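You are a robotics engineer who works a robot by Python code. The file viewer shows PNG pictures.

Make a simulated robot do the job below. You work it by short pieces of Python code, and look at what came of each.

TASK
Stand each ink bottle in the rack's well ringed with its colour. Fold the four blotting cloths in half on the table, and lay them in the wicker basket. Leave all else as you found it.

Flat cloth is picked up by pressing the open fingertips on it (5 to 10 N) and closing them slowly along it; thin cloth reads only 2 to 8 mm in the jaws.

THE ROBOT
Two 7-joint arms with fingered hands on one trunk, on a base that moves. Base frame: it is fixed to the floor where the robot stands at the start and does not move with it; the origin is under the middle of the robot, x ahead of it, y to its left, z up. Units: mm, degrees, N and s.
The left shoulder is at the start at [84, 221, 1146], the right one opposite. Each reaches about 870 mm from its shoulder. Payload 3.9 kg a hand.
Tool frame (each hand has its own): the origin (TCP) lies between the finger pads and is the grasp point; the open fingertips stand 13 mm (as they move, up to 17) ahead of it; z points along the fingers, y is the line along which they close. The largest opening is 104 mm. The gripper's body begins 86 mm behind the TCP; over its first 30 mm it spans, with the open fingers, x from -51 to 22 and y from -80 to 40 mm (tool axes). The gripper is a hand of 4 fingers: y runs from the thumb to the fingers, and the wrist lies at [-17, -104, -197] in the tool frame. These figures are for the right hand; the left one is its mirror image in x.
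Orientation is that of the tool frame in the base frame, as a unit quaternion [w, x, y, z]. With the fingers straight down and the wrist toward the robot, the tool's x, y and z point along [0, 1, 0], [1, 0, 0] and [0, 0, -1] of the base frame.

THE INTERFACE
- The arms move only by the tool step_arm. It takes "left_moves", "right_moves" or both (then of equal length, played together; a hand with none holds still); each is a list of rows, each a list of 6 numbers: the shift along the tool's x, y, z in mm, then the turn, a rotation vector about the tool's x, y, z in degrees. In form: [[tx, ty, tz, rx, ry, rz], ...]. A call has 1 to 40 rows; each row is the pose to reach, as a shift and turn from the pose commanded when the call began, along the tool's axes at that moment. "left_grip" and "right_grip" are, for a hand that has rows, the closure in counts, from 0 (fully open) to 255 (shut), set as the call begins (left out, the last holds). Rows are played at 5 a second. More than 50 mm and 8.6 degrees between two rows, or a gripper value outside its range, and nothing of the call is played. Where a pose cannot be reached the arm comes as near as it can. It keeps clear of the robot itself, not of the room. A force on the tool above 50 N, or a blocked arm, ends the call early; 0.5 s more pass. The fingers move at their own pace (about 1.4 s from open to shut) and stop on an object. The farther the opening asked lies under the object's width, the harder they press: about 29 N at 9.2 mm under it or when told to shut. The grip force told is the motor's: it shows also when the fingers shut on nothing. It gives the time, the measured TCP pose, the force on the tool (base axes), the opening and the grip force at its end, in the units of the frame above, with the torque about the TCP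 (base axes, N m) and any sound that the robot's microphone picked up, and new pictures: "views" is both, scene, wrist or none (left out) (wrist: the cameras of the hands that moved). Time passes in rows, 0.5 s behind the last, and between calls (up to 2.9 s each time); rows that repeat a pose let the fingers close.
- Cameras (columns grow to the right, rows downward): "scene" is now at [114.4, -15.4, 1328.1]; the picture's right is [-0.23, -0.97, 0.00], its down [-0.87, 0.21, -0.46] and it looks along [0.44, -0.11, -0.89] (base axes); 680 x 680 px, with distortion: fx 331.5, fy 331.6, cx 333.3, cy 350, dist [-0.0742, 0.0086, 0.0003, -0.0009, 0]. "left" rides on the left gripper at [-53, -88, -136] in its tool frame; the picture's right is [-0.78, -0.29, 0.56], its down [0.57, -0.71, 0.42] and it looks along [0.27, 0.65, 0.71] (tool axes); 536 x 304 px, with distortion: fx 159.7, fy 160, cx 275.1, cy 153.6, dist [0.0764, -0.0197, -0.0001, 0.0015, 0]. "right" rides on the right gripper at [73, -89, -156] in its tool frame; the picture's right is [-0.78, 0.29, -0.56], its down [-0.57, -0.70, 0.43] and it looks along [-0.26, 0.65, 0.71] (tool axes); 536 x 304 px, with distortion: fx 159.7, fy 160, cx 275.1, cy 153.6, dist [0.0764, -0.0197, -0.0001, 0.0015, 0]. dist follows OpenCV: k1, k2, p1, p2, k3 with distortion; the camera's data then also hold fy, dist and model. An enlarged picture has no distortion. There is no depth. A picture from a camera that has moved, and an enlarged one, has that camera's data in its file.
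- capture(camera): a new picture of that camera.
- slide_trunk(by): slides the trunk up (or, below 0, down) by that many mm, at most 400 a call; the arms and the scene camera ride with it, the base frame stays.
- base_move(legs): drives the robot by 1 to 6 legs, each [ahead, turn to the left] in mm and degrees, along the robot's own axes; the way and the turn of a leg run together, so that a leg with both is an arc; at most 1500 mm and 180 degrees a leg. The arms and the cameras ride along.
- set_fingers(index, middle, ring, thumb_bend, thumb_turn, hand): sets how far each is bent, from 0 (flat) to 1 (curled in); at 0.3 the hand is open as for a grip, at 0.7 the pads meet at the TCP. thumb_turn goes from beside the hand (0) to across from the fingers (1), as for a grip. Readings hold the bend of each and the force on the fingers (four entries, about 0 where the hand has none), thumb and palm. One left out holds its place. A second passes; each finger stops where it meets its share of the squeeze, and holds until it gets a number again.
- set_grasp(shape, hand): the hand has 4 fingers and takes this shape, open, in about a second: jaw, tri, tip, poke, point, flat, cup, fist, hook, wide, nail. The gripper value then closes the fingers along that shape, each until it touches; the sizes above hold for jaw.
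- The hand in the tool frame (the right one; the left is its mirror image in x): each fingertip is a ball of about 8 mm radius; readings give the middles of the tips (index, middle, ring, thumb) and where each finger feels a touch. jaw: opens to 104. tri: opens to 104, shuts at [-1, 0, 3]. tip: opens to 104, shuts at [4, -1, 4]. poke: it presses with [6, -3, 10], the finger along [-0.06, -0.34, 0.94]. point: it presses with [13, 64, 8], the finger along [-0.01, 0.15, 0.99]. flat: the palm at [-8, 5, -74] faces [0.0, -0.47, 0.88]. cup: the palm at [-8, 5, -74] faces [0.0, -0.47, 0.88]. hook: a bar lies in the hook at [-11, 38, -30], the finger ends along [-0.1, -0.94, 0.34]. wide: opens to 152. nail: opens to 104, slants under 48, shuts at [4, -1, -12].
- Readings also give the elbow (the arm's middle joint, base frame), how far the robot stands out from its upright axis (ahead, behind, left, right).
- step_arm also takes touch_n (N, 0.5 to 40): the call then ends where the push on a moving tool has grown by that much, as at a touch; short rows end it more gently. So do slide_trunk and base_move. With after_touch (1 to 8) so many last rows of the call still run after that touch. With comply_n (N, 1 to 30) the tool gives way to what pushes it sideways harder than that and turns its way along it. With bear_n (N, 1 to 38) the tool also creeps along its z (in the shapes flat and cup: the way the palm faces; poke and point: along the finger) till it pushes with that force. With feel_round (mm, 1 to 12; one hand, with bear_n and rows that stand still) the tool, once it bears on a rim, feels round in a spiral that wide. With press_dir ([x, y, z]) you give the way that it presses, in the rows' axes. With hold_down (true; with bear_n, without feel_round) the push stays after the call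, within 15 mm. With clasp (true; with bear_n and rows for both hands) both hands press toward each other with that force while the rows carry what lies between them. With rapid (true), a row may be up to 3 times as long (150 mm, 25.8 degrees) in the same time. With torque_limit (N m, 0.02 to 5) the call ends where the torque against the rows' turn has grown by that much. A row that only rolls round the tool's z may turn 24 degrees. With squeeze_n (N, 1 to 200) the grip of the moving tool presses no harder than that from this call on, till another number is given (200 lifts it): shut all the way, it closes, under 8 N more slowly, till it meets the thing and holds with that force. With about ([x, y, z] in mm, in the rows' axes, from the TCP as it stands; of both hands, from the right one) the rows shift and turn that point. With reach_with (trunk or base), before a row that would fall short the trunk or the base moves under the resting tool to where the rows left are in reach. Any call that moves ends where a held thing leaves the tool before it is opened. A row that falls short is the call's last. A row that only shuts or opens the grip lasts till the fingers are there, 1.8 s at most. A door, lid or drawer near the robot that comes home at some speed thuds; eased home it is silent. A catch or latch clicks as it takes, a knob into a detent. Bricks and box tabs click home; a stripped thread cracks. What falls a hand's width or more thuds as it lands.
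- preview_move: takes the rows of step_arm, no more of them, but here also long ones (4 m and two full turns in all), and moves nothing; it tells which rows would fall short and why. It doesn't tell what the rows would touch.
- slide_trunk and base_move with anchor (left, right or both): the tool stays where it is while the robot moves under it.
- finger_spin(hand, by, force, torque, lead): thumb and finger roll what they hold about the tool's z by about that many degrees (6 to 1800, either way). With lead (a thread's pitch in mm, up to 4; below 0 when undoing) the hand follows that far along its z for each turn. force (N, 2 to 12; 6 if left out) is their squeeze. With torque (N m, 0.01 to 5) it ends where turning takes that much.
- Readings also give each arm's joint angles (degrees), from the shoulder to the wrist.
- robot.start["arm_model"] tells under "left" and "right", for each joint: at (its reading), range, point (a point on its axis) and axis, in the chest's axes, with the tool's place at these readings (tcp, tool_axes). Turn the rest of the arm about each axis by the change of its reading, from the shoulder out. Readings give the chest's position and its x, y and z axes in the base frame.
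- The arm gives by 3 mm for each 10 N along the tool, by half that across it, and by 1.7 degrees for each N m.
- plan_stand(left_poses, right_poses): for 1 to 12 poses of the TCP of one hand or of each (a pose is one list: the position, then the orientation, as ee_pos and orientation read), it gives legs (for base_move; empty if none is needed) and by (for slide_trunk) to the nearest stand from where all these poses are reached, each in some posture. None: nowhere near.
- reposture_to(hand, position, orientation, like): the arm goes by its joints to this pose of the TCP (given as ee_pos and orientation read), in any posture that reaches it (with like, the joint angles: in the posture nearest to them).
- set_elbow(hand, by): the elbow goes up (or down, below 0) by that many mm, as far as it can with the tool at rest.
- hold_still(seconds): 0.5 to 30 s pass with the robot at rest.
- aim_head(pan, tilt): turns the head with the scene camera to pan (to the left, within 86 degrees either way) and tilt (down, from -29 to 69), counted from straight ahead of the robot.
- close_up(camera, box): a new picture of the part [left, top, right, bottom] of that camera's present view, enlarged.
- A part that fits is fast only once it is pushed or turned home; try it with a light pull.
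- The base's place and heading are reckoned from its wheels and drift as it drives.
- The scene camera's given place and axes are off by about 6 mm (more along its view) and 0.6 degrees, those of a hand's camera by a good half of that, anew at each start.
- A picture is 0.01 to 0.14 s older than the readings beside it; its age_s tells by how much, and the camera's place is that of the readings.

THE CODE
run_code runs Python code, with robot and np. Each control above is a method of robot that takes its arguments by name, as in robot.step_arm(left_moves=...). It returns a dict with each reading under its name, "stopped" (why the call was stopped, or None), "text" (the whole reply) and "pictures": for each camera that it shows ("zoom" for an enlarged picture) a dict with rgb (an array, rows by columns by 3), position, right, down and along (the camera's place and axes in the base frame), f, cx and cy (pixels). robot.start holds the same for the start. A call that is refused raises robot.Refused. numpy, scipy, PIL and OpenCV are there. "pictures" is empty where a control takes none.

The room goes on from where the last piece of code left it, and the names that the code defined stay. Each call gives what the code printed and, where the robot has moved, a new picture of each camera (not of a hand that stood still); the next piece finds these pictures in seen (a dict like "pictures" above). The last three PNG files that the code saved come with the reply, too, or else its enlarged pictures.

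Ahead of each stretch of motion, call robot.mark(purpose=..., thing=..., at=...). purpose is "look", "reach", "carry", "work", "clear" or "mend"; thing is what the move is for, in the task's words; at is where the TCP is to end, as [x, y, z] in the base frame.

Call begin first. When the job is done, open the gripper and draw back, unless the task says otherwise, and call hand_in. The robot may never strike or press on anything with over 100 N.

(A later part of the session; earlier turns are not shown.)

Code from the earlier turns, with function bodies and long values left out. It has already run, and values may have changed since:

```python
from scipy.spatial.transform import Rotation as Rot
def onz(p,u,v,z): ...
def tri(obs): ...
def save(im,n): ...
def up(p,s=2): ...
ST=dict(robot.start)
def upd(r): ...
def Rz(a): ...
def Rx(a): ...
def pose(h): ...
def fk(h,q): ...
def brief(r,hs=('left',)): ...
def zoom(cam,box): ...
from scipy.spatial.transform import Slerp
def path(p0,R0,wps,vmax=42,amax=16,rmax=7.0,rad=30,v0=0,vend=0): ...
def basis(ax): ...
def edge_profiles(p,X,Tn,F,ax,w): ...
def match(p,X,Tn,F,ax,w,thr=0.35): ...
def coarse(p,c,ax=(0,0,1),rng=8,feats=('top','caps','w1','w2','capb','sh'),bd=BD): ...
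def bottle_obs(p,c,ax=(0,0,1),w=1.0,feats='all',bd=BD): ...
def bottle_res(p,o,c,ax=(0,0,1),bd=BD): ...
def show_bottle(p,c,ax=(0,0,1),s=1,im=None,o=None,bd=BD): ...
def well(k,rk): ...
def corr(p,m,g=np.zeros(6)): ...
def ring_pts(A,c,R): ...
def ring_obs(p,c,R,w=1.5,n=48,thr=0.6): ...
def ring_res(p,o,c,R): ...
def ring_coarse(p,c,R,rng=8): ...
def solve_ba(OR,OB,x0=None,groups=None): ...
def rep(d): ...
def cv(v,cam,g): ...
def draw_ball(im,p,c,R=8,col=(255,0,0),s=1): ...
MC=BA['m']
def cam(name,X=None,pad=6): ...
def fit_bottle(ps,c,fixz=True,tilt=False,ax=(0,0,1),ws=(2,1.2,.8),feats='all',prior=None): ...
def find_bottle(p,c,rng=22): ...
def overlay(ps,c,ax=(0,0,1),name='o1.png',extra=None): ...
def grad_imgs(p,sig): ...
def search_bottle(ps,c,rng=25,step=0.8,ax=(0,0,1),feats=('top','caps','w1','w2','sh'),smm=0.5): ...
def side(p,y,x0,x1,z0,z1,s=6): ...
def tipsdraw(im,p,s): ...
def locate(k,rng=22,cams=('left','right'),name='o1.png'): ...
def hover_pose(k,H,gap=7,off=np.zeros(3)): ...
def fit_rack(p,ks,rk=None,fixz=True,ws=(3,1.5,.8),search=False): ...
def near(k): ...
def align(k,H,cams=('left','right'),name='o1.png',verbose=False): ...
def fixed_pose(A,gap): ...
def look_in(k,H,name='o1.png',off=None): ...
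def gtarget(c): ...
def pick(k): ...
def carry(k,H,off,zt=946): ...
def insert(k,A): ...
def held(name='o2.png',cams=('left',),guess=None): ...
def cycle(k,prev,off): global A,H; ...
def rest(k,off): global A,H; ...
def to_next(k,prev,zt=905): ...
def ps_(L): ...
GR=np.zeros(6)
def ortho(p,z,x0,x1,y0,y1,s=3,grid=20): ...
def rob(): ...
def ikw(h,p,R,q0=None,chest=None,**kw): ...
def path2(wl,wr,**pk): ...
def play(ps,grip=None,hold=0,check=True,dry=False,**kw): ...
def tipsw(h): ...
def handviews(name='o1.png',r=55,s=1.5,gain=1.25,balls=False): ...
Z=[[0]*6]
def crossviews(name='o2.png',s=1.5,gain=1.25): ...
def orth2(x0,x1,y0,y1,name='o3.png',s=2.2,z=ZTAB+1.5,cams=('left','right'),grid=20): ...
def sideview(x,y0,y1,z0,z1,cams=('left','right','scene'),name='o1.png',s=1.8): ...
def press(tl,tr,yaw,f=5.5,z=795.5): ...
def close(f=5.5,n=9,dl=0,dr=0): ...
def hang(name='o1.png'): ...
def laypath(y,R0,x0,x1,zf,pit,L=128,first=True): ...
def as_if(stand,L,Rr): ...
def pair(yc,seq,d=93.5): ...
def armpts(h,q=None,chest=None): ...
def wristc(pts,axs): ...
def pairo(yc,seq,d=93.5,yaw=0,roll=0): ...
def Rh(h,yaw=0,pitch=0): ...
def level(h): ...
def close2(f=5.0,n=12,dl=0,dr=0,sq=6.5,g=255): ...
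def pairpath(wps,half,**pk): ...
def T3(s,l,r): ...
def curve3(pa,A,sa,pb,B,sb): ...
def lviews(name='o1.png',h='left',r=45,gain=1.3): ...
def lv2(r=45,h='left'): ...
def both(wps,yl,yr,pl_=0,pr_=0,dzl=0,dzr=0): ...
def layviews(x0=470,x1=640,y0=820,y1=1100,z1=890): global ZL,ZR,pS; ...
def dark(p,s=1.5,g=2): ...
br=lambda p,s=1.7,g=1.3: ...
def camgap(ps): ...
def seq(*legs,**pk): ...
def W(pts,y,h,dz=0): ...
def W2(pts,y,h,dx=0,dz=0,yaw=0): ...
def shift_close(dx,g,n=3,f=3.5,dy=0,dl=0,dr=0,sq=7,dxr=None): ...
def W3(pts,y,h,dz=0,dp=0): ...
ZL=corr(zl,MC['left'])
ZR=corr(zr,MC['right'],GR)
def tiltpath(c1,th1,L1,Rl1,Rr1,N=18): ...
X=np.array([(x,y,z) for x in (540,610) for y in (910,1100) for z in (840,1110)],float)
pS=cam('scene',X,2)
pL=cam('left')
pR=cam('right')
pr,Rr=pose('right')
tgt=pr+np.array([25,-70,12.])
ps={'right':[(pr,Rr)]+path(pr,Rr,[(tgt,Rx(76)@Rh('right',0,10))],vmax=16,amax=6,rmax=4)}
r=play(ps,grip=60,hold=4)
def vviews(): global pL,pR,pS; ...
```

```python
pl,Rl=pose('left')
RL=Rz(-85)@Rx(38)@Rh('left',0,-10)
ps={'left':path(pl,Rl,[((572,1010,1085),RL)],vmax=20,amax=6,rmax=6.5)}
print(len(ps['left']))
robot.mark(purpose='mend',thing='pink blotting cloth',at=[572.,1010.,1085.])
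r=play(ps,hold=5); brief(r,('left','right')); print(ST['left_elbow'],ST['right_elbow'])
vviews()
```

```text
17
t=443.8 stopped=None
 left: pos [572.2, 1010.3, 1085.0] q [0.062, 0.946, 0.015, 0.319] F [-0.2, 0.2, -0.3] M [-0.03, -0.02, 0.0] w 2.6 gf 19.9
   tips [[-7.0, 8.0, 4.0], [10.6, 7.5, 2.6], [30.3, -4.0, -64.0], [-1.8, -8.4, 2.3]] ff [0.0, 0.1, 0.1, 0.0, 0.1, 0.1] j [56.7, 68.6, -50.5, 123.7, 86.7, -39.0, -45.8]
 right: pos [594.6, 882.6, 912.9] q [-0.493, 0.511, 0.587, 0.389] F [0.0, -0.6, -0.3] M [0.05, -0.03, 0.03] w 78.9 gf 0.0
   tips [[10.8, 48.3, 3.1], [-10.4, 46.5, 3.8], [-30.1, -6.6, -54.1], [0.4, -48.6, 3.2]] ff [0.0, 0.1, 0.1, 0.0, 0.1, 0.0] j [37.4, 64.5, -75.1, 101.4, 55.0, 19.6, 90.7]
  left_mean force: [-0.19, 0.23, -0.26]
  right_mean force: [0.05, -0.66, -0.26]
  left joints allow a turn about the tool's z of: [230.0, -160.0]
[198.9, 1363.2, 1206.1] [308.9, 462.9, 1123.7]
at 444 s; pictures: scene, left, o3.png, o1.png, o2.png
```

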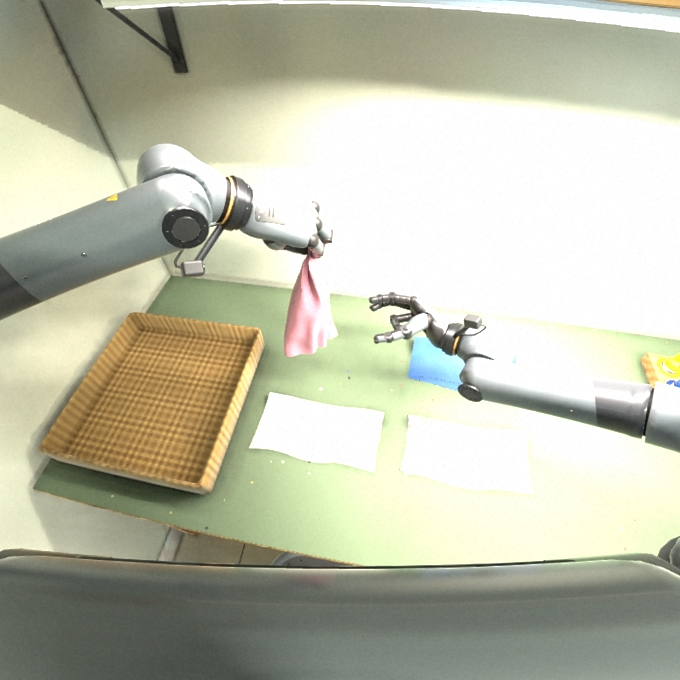

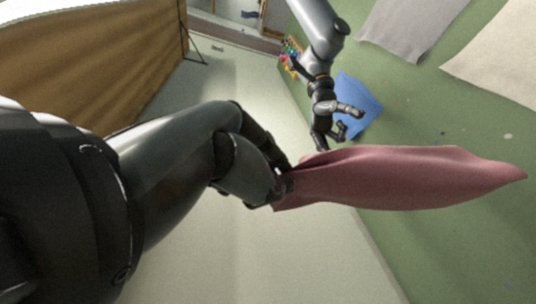

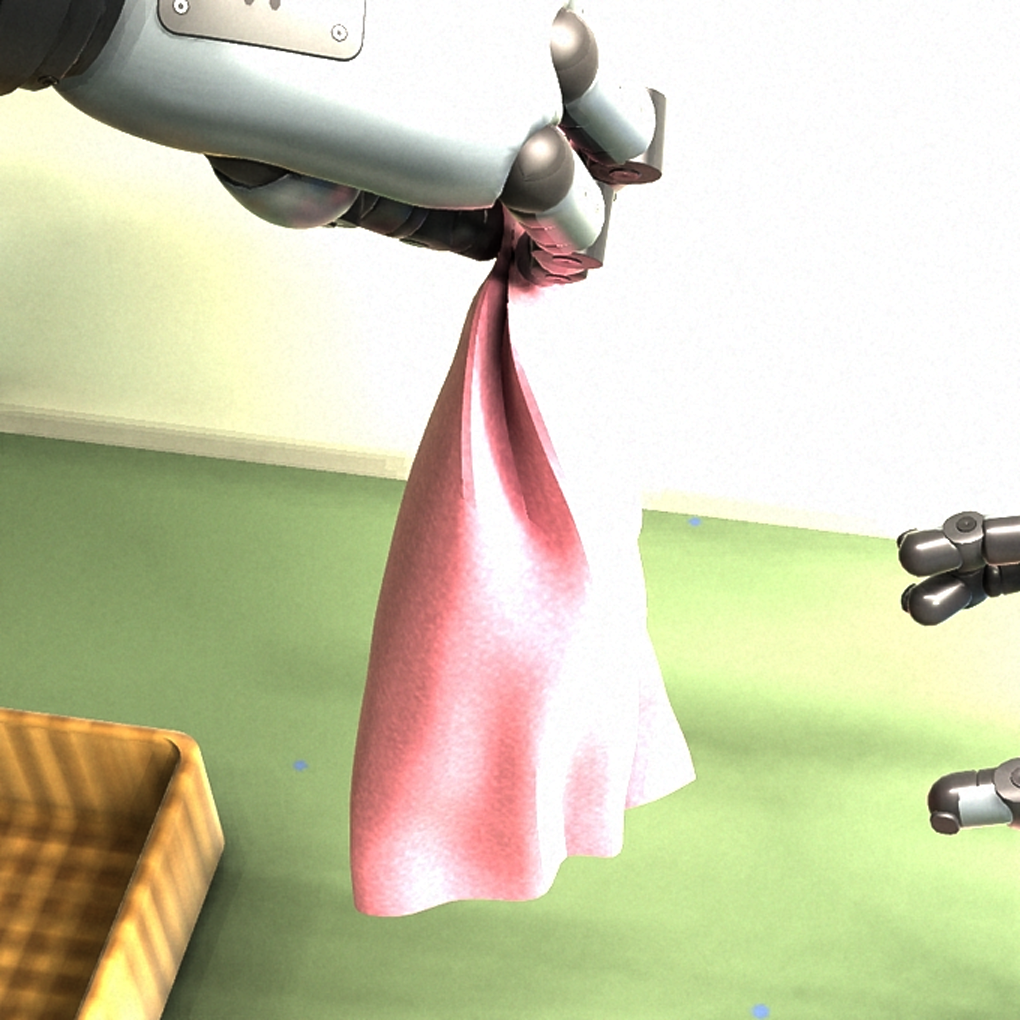

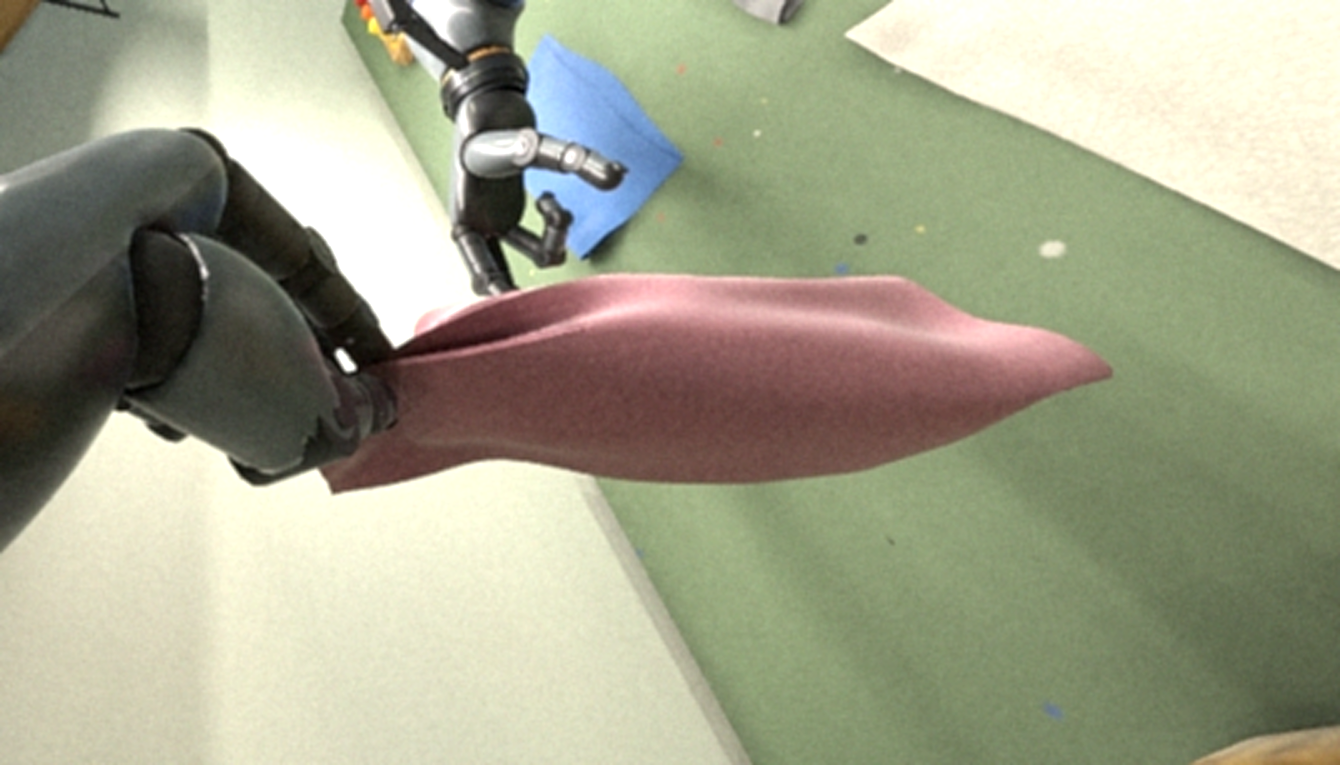

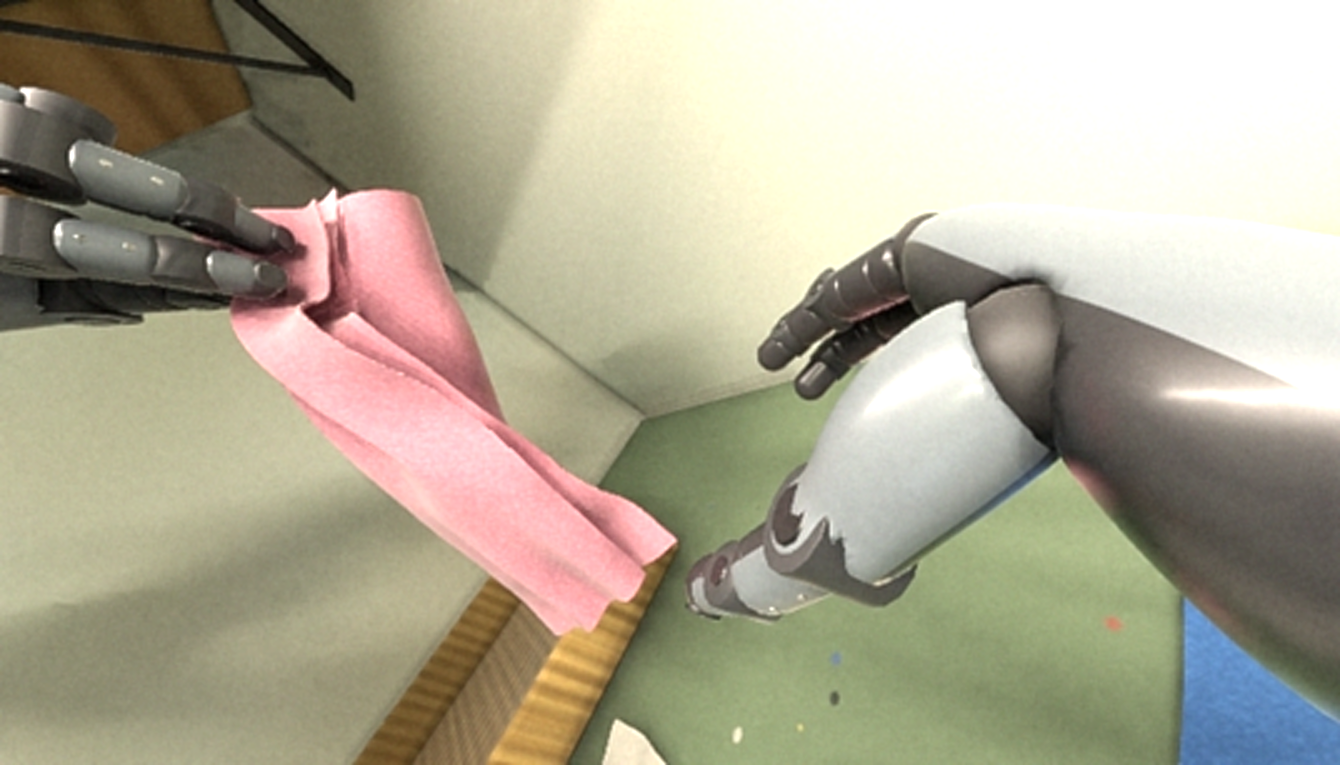

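```python
zR=corr(zoom('right',[150,130,290,260]),MC['right'],GR); save(br(zR,2.4,1.1),'o2.png')
zR2=corr(zoom('right',[70,60,220,200]),MC['right'],GR); save(br(zR2,2.2,1.1),'o1.png')
X=np.array([(x,y,z) for x in (520,610) for y in (960,1060) for z in (850,960)],float)
zS=cam('scene',X,0); im=np.clip(255*(up(zS,1.4)/255.)**5,0,255).astype(np.uint8); save(im,'o3.png')
print('bottom corner',tri([(pS,695/1.5,778/1.5),(pR,678/2.5,543/2.5)]))
print('flute1',tri([(pS,621/1.5,853/1.5),(pR,630/2.5,601/2.5)]))
print('flute2',tri([(pS,543/1.5,897/1.5),(pR,590/2.5,630/2.5)]))
print('top corner? ray pts', [ (zR['position']+t*0) for t in (0,)], pS['position'])
```

```text
bottom corner (array([562.91, 958.65, 885.29]), [1.1, 1.1])
flute1 (array([530.67, 976.75, 884.12]), [0.8, 0.8])
flute2 (array([510.43, 997.58, 884.97]), [0.0, 0.0])
top corner? ray pts [array([535.65, 768.23, 994.17])] [ 140.6   892.8  1418.44]
at 444 s; pictures: o2.png, o1.png, o3.png
```

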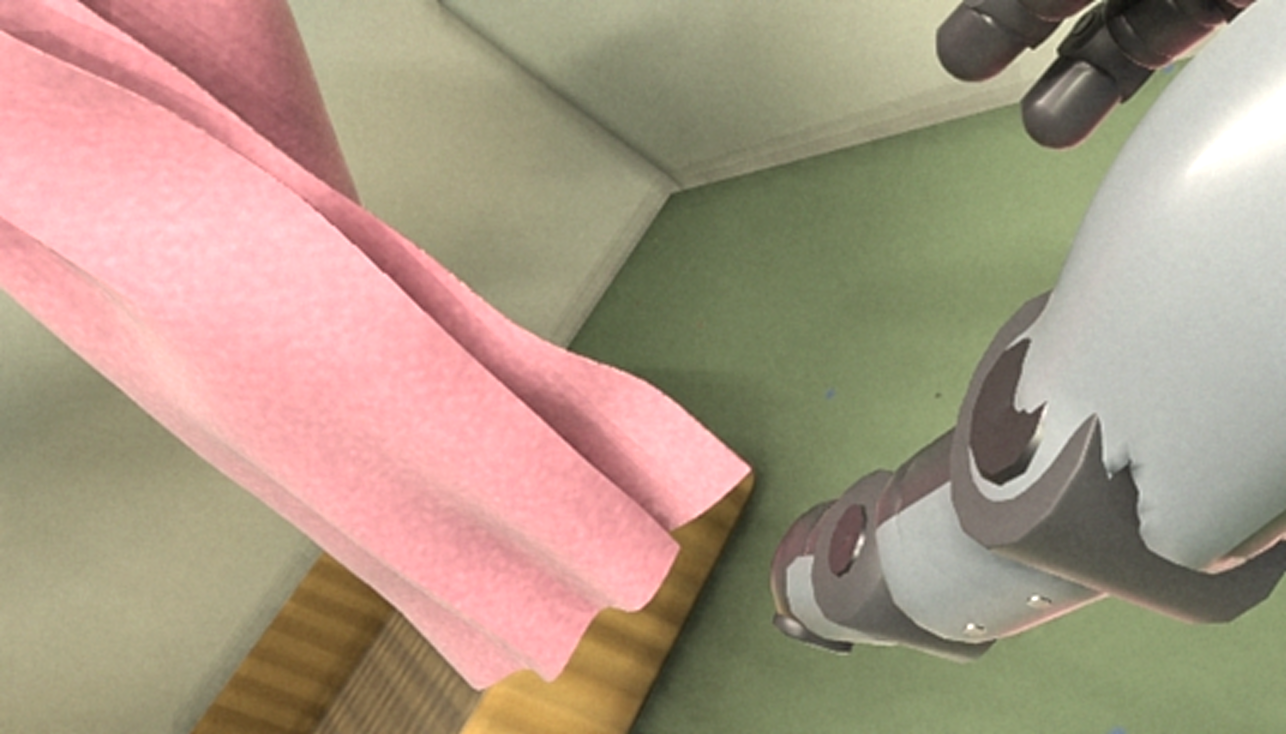

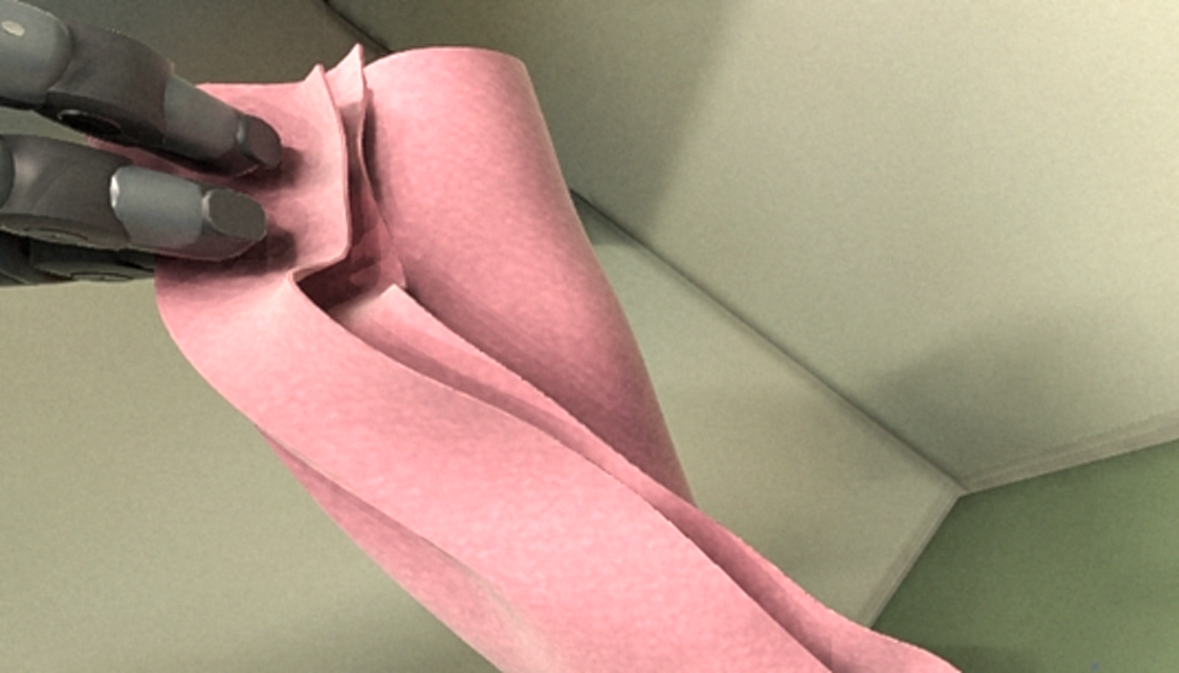

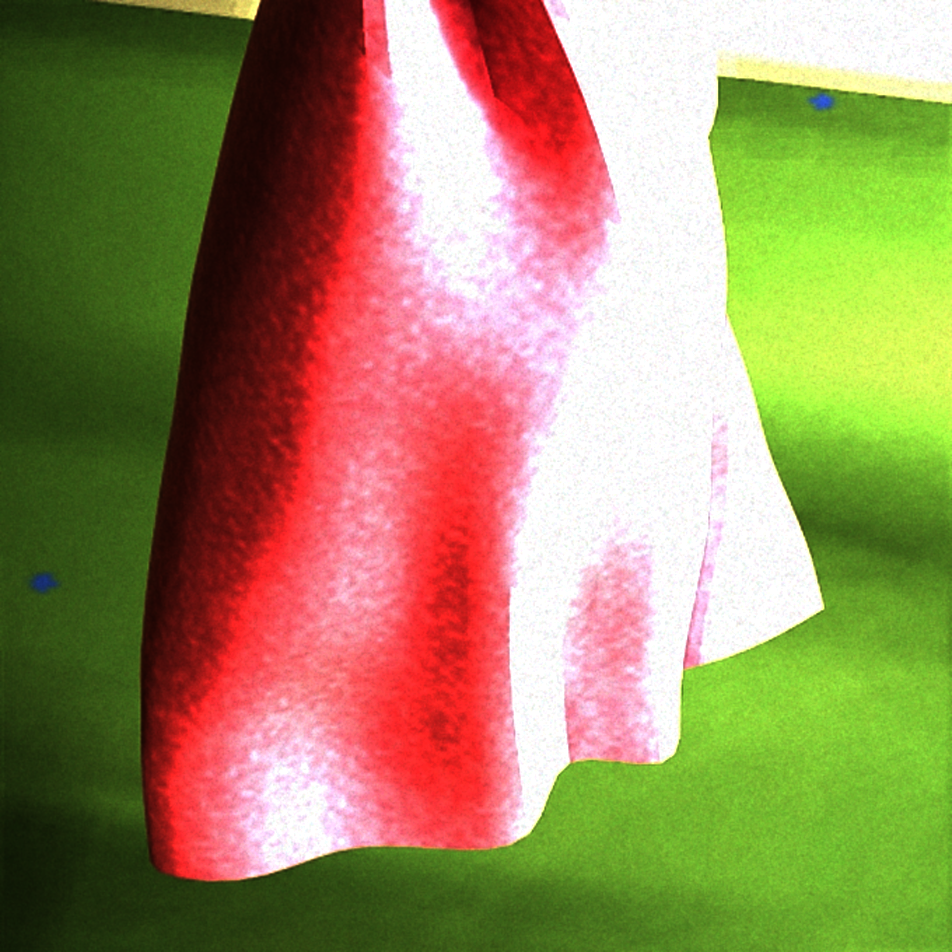

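```python
A=[(752,470),(690,415),(640,378),(560,345),(500,305),(420,245)]
B=[(823,608),(800,520),(765,420),(728,320)]
curve3(zS,B,1.4,zR,A,2.4)
for z in (882,885,888):
    print(z,'top corner',onz(zR,678/2.4,547/2.4,z).round(1),'bottom hem pt',onz(zR,672/2.4,531/2.4,z).round(1),onz(zS,690/1.4,668/1.4,z).round(1))
print('side edge of top layer',[onz(zS,u/1.4,v/1.4,884.5).round()[:2] for u,v in [(682,700),(678,750),(650,762),(570,762),(540,815),(505,847),(360,848),(220,880),(155,862)]])
print('same, right cam',[onz(zR,u/2.4,v/2.4,884.5).round()[:2] for u,v in [(678,547),(640,610),(603,608),(570,650),(550,681),(520,670),(480,688)]])
pr,Rr=pose('right')
for pit in (0,-8):
    RG=Rx(80)@Rh('right',0,pit)
    ps={'right':path(pr,Rr,[((545,925,909),RG,20),((543,983,908),RG)],vmax=14,amax=5,rmax=4)}
    print(len(ps['right']),play(ps,dry=True))
```

```text
(823, 608) [563.  958.8 886.8] [0.0, 0.0]
(800, 520) [566.7 963.2 903.6] [0.0, 0.0]
(765, 420) [567.2 968.8 926. ] [0.0, 0.0]
(728, 320) [567.5 974.5 947.5] [0.0, 0.0]
882 top corner [543.7 979.2 882. ] bottom hem pt [546.3 985.5 882. ] [550.9 978.5 882. ]
885 top corner [543.5 973.5 885. ] bottom hem pt [546.1 979.7 885. ] [548.6 978.  885. ]
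888 top corner [543.3 967.9 888. ] bottom hem pt [545.8 973.9 888. ] [546.3 977.5 888. ]
side edge of top layer [array([542., 978.]), array([532., 977.]), array([529., 981.]), array([527., 993.]), array([516., 996.]), array([ 509., 1000.]), array([ 505., 1022.]), array([ 496., 1042.]), array([ 497., 1053.])]
same, right cam [array([544., 974.]), array([530., 976.]), array([526., 993.]), array([516., 997.]), array([509., 998.]), array([ 507., 1015.]), array([ 499., 1031.])]
12 every row is in reach
right fingertips at the last pose, as now bent (base frame): [[591.0, 989.0, 918.0], [590.0, 986.0, 896.0], [536.0, 925.0, 886.0], [494.0, 986.0, 907.0]]
12 every row is in reach
right fingertips at the last pose, as now bent (base frame): [[591.0, 982.0, 919.0], [590.0, 979.0, 897.0], [529.0, 926.0, 886.0], [495.0, 992.0, 906.0]]
at 444 s; pictures: scene
```

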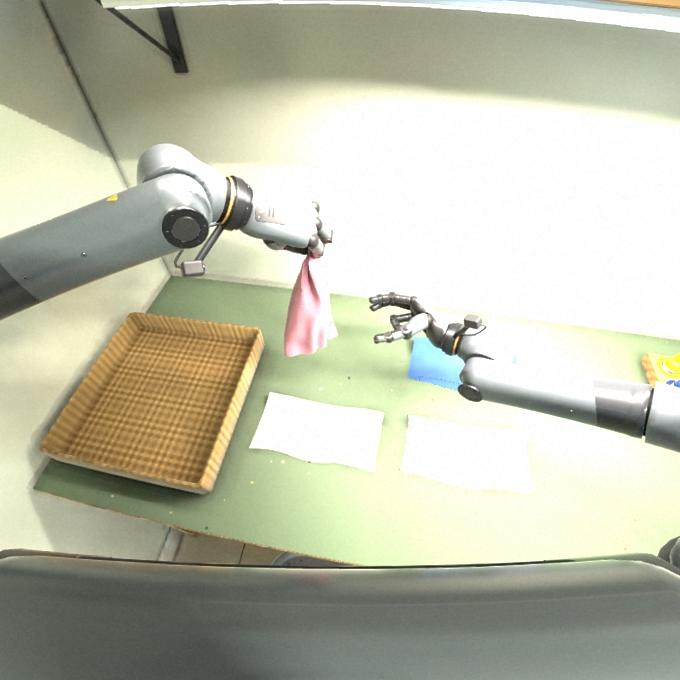

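```python
RG=Rx(80)@Rh('right',0,7)
robot.mark(purpose='mend',thing='pink blotting cloth',at=[543.,983.,908.])
ps={'right':path(pr,Rr,[((550,925,910),RG,20),((543,983,908),RG)],vmax=16,amax=5,rmax=4)}
r=play(ps,grip=88,hold=1); brief(r,('right',)); print(ST['right_elbow'],tipsw('right').round(1))
def gviews(h='right',r=50):
    global zS,zR,zL
    p0,_=pose(h); X=np.array([p0+[a*r,b*r,c*r*0.8] for a in(-1,1) for b in(-1,1) for c in (-1,1)])
    zS=cam('scene',X,0); save(np.clip(255*(up(zS,1.2)/255.)**2.5,0,255).astype(np.uint8),'o3.png')
    zR=cam('right',X,0); save(br(zR,2,1.1),'o2.png')
    zL=cam('left',X,0); save(br(zL,2,1.3),'o1.png')
gviews()
```

```text
t=446.7 stopped=None
 right: pos [542.9, 983.1, 907.8] q [-0.495, 0.506, 0.565, 0.425] F [0.1, -0.8, -0.2] M [0.02, -0.02, 0.04] w 66.7 gf 0.1
   tips [[10.6, 42.0, 4.3], [-11.1, 41.8, 3.7], [-30.5, -6.4, -53.1], [-0.7, -41.7, 3.7]] ff [0.0, 0.1, 0.0, 0.0, 0.1, 0.0] j [11.1, 37.6, -44.9, 106.8, 56.1, -4.5, 63.5]
  right joints allow a turn about the tool's z of: [150.0, -150.0]
[225.0, 526.0, 991.0] [[584.  994.3 916.8]
 [583.9 990.4 895.4]
 [501.1 981.3 907.4]]
at 447 s; pictures: scene, right, o3.png, o2.png, o1.png
```

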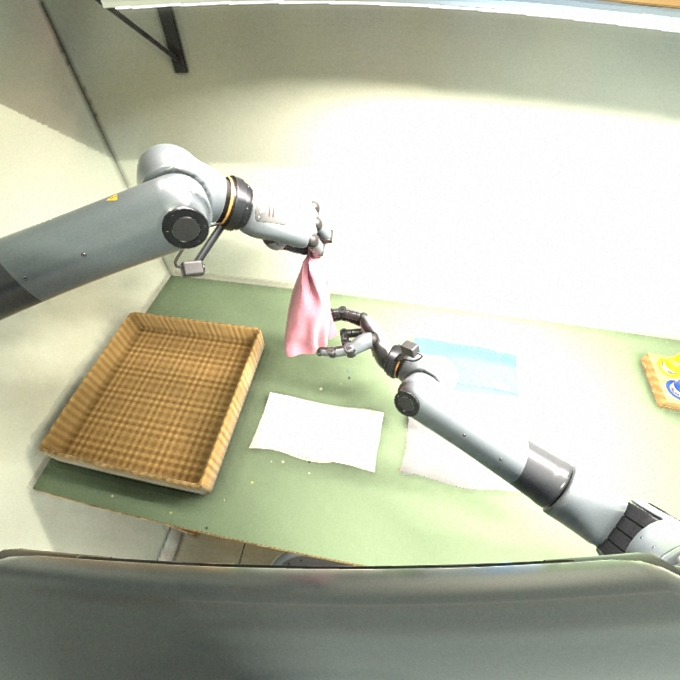

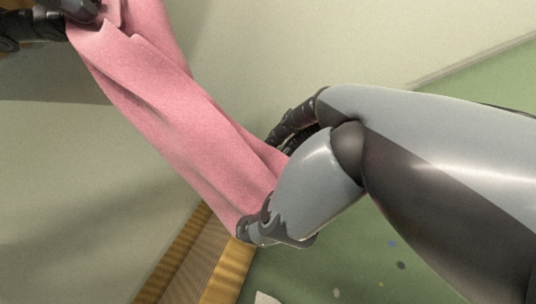

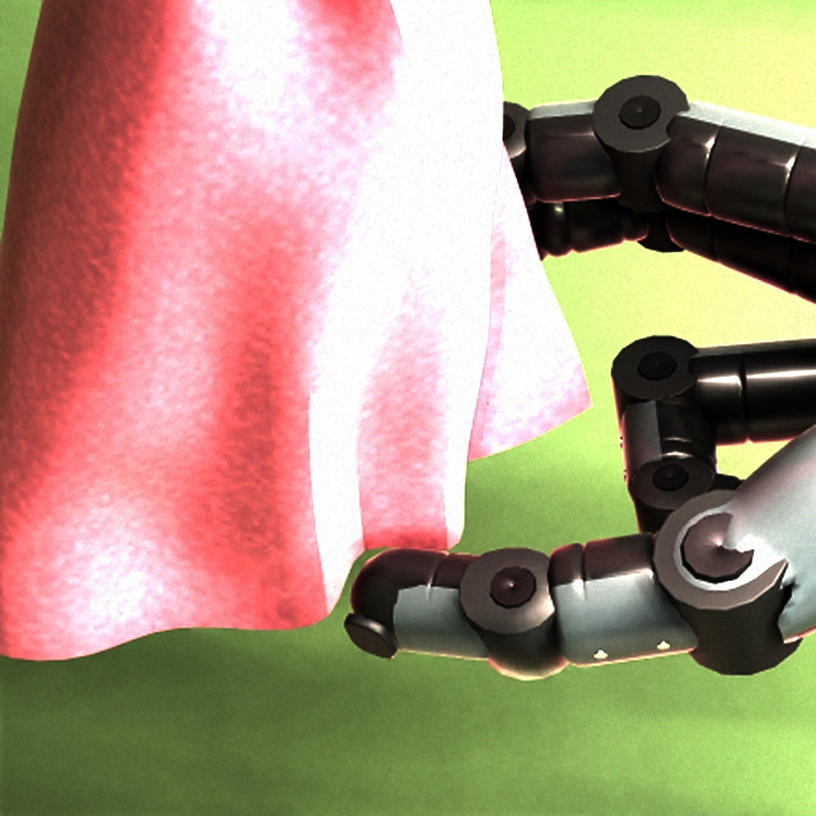

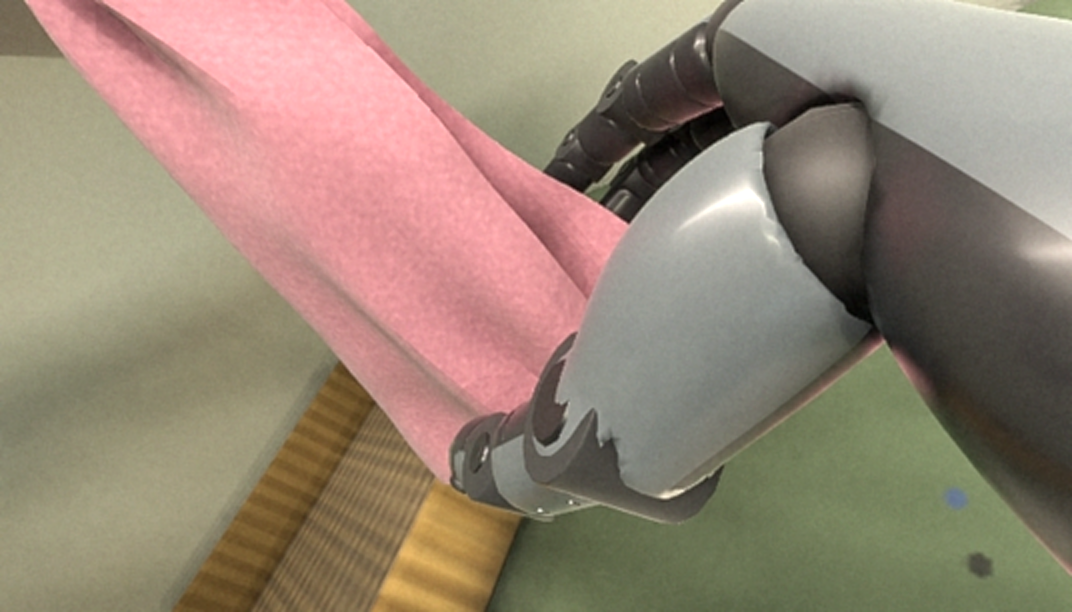

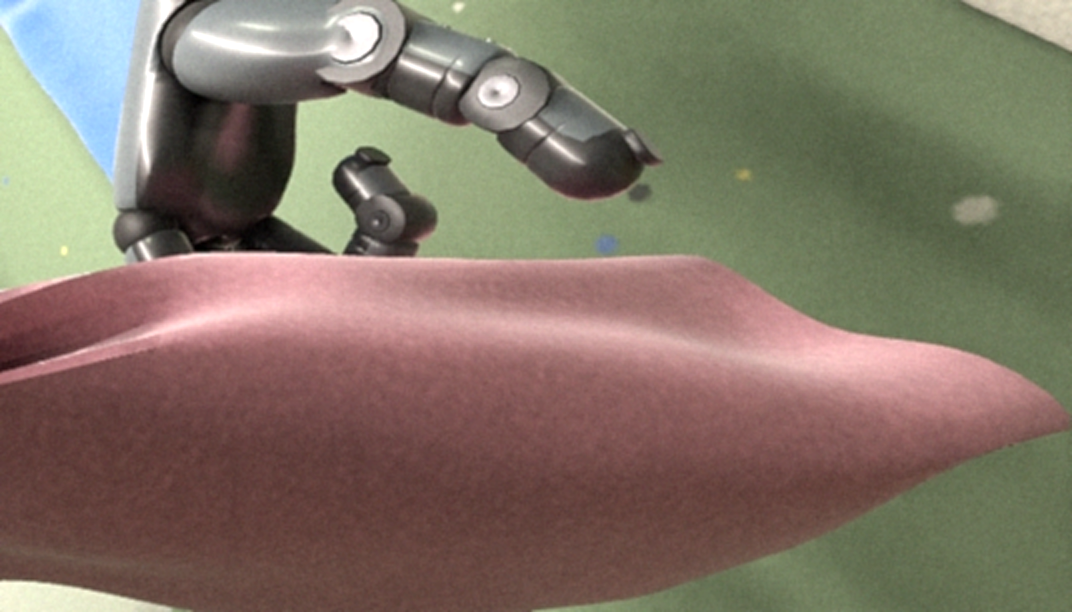

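```python
r=upd(robot.step_arm(right_moves=Z*9,right_grip=255,squeeze_n=7)); brief(r,('right',))
gviews()
```

```text
t=450.5 stopped=None
 right: pos [542.9, 983.3, 907.9] q [-0.495, 0.506, 0.565, 0.425] F [0.1, -0.8, -0.3] M [0.04, -0.03, 0.04] w 0.0 gf 6.9
   tips [[7.3, 3.4, 4.1], [-11.0, 1.3, 5.1], [-30.1, -6.8, -62.4], [-0.4, -13.4, 4.4]] ff [0.0, 0.0, 0.1, 0.0, 0.0, 0.0] j [11.1, 37.6, -44.9, 106.8, 56.1, -4.5, 63.5]
  left_mean force: [-0.16, 0.25, -0.3]
  right_mean force: [0.12, -0.68, -0.24]
  right joints allow a turn about the tool's z of: [150.0, -150.0]
at 452 s; pictures: scene, right, o3.png, o2.png, o1.png
```

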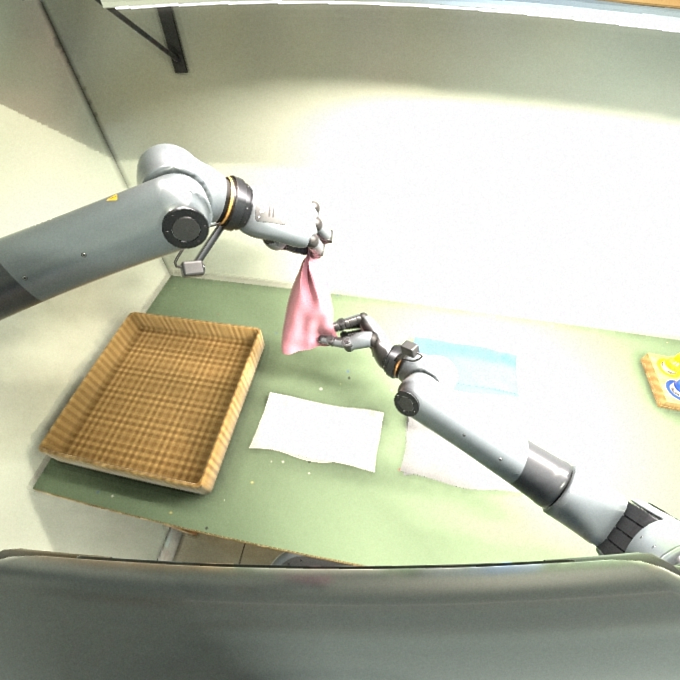

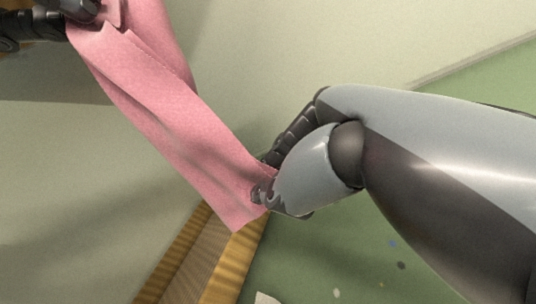

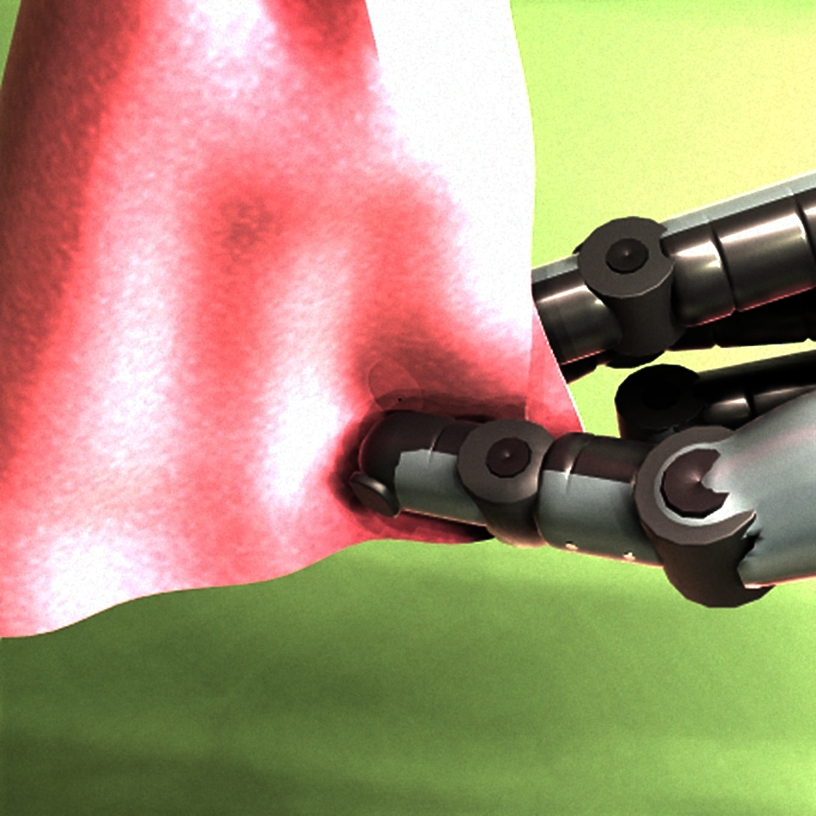

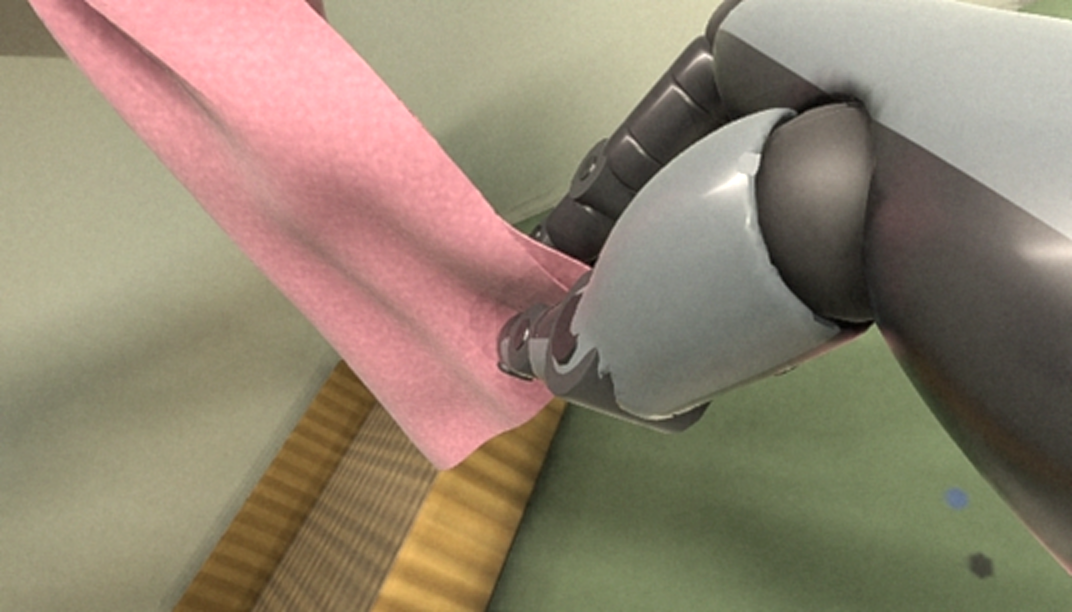

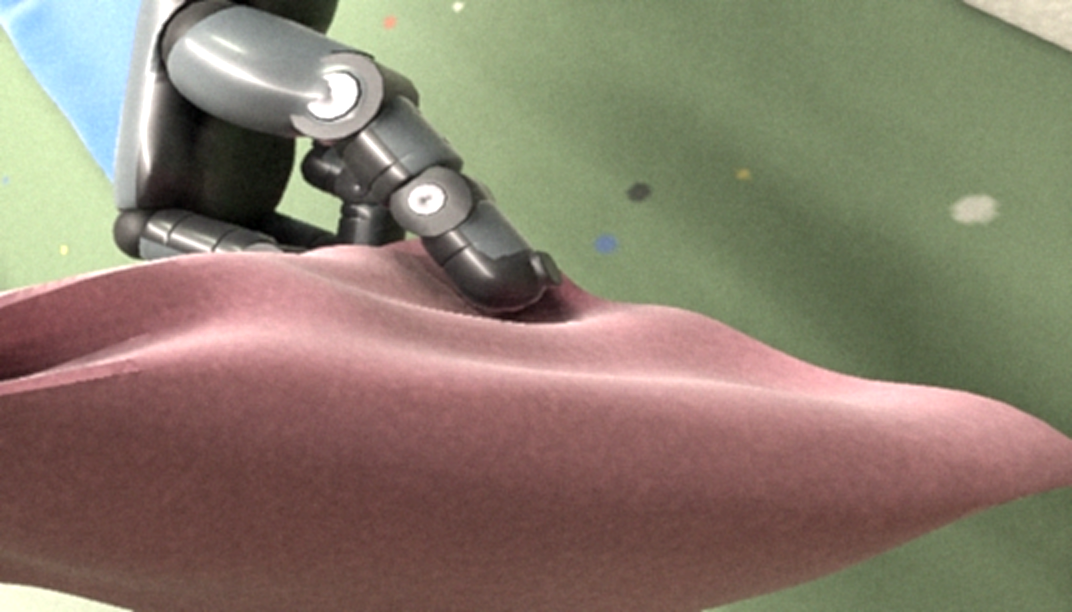

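```python
def pairto(pl1,pr1,Rl1,Rr1,N=18,lift=0):
    pl,Rl=pose('left'); pr,Rr=pose('right'); pl1=np.array(pl1,float); pr1=np.array(pr1,float)
    c0=(pl+pr)/2; d0=pl-pr; L0=np.linalg.norm(d0); u0=d0/L0
    c1=(pl1+pr1)/2; d1=pl1-pr1; L1=np.linalg.norm(d1); u1=d1/L1
    ang=max(1e-6,np.arccos(np.clip(u0@u1,-1,1)))
    sl=Slerp([0,1],Rot.from_matrix([Rl,Rl1])); sr=Slerp([0,1],Rot.from_matrix([Rr,Rr1]))
    ps={'left':[],'right':[]}
    for i in range(1,N+1):
        t=i/N; s=t*t*(3-2*t)
        u=(np.sin((1-s)*ang)*u0+np.sin(s*ang)*u1)/np.sin(ang); L=L0+(L1-L0)*min(1,3*s); c=c0+(c1-c0)*s+np.array([0,0,lift*4*s*(1-s)])
        ps['left'].append((c+u*L/2,sl([s])[0].as_matrix())); ps['right'].append((c-u*L/2,sr([s])[0].as_matrix()))
    return ps
ps=pairto((552,1048,872),(556,878,912),Rh('left',0,-10),Rh('right',0,-10),N=22,lift=10)
print(camgap(ps),np.linalg.norm(ps['left'][-1][0]-ps['right'][-1][0]),play(ps,dry=True))
```

```text
79 174.6882938264611 every row is in reach
left fingertips at the last pose, as now bent (base frame): [[560.0, 1040.0, 870.0], [559.0, 1058.0, 870.0], [537.0, 1079.0, 934.0], [544.0, 1047.0, 869.0]]
right fingertips at the last pose, as now bent (base frame): [[559.0, 885.0, 908.0], [559.0, 867.0, 907.0], [540.0, 846.0, 973.0], [544.0, 878.0, 905.0]]
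at 455 s; pictures: scene
```

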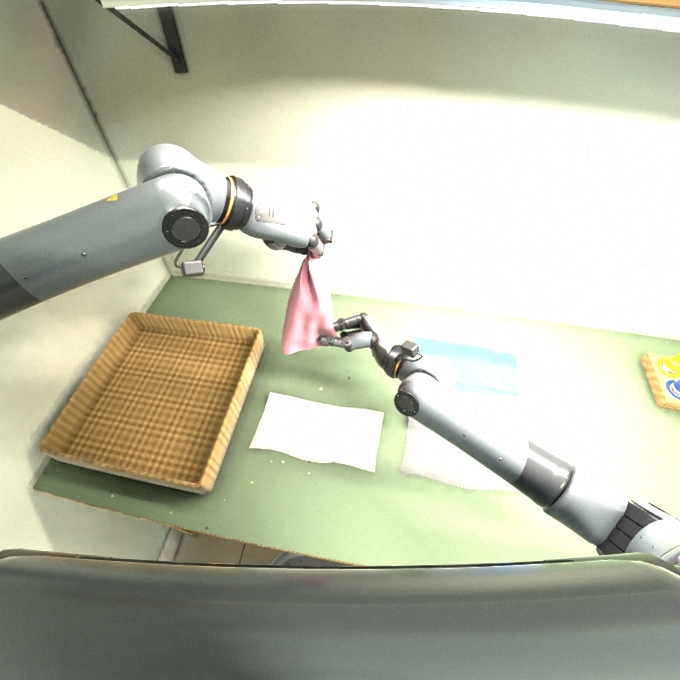

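```python
ps=pairto((552,1048,872),(556,873,912),Rh('left',0,-10),Rh('right',0,-10),N=22,lift=10)
robot.mark(purpose='mend',thing='pink blotting cloth',at=[552.,1048.,872.])
r=play(ps,hold=2,right_grip=255,squeeze_n=18); brief(r,('left','right')); print(ST['left_elbow'],ST['right_elbow'])
layviews(510,620,830,1100,930)
```

```text
t=460.0 stopped=None
 left: pos [551.2, 1047.6, 872.9] q [0.067, 0.707, 0.702, 0.052] F [-0.2, 0.0, 0.3] M [-0.03, 0.01, -0.03] w 0.0 gf 17.8
   tips [[-7.0, 8.0, 4.0], [10.8, 6.9, 3.5], [30.3, -4.0, -64.0], [0.1, -9.5, 2.7]] ff [0.0, 0.0, 0.0, 0.0, 0.0, 0.0] j [21.0, 38.9, -49.5, 114.0, 4.0, -64.3, 56.8]
 right: pos [556.1, 872.7, 911.6] q [0.05, 0.704, 0.705, 0.07] F [0.3, -0.2, -0.2] M [0.04, 0.01, 0.04] w 0.0 gf 18.4
   tips [[7.4, -0.6, 2.9], [-10.3, 0.3, 4.8], [-30.1, -5.8, -63.1], [-0.4, -13.4, 4.4]] ff [0.1, 0.1, 0.0, 0.0, 0.1, 0.0] j [18.4, 31.8, -47.4, 119.7, -7.1, -85.7, 68.0]
  left_mean force: [-0.2, -0.07, 0.34]
  right_mean force: [0.38, -0.3, -0.23]
  left joints allow a turn about the tool's z of: [240.0, -30.0]
  right joints allow a turn about the tool's z of: [40.0, -260.0]
[142.8, 1282.3, 1008.9] [256.9, 561.0, 986.1]
at 461 s; pictures: scene, right, left, o3.png, o1.png, o2.png
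```

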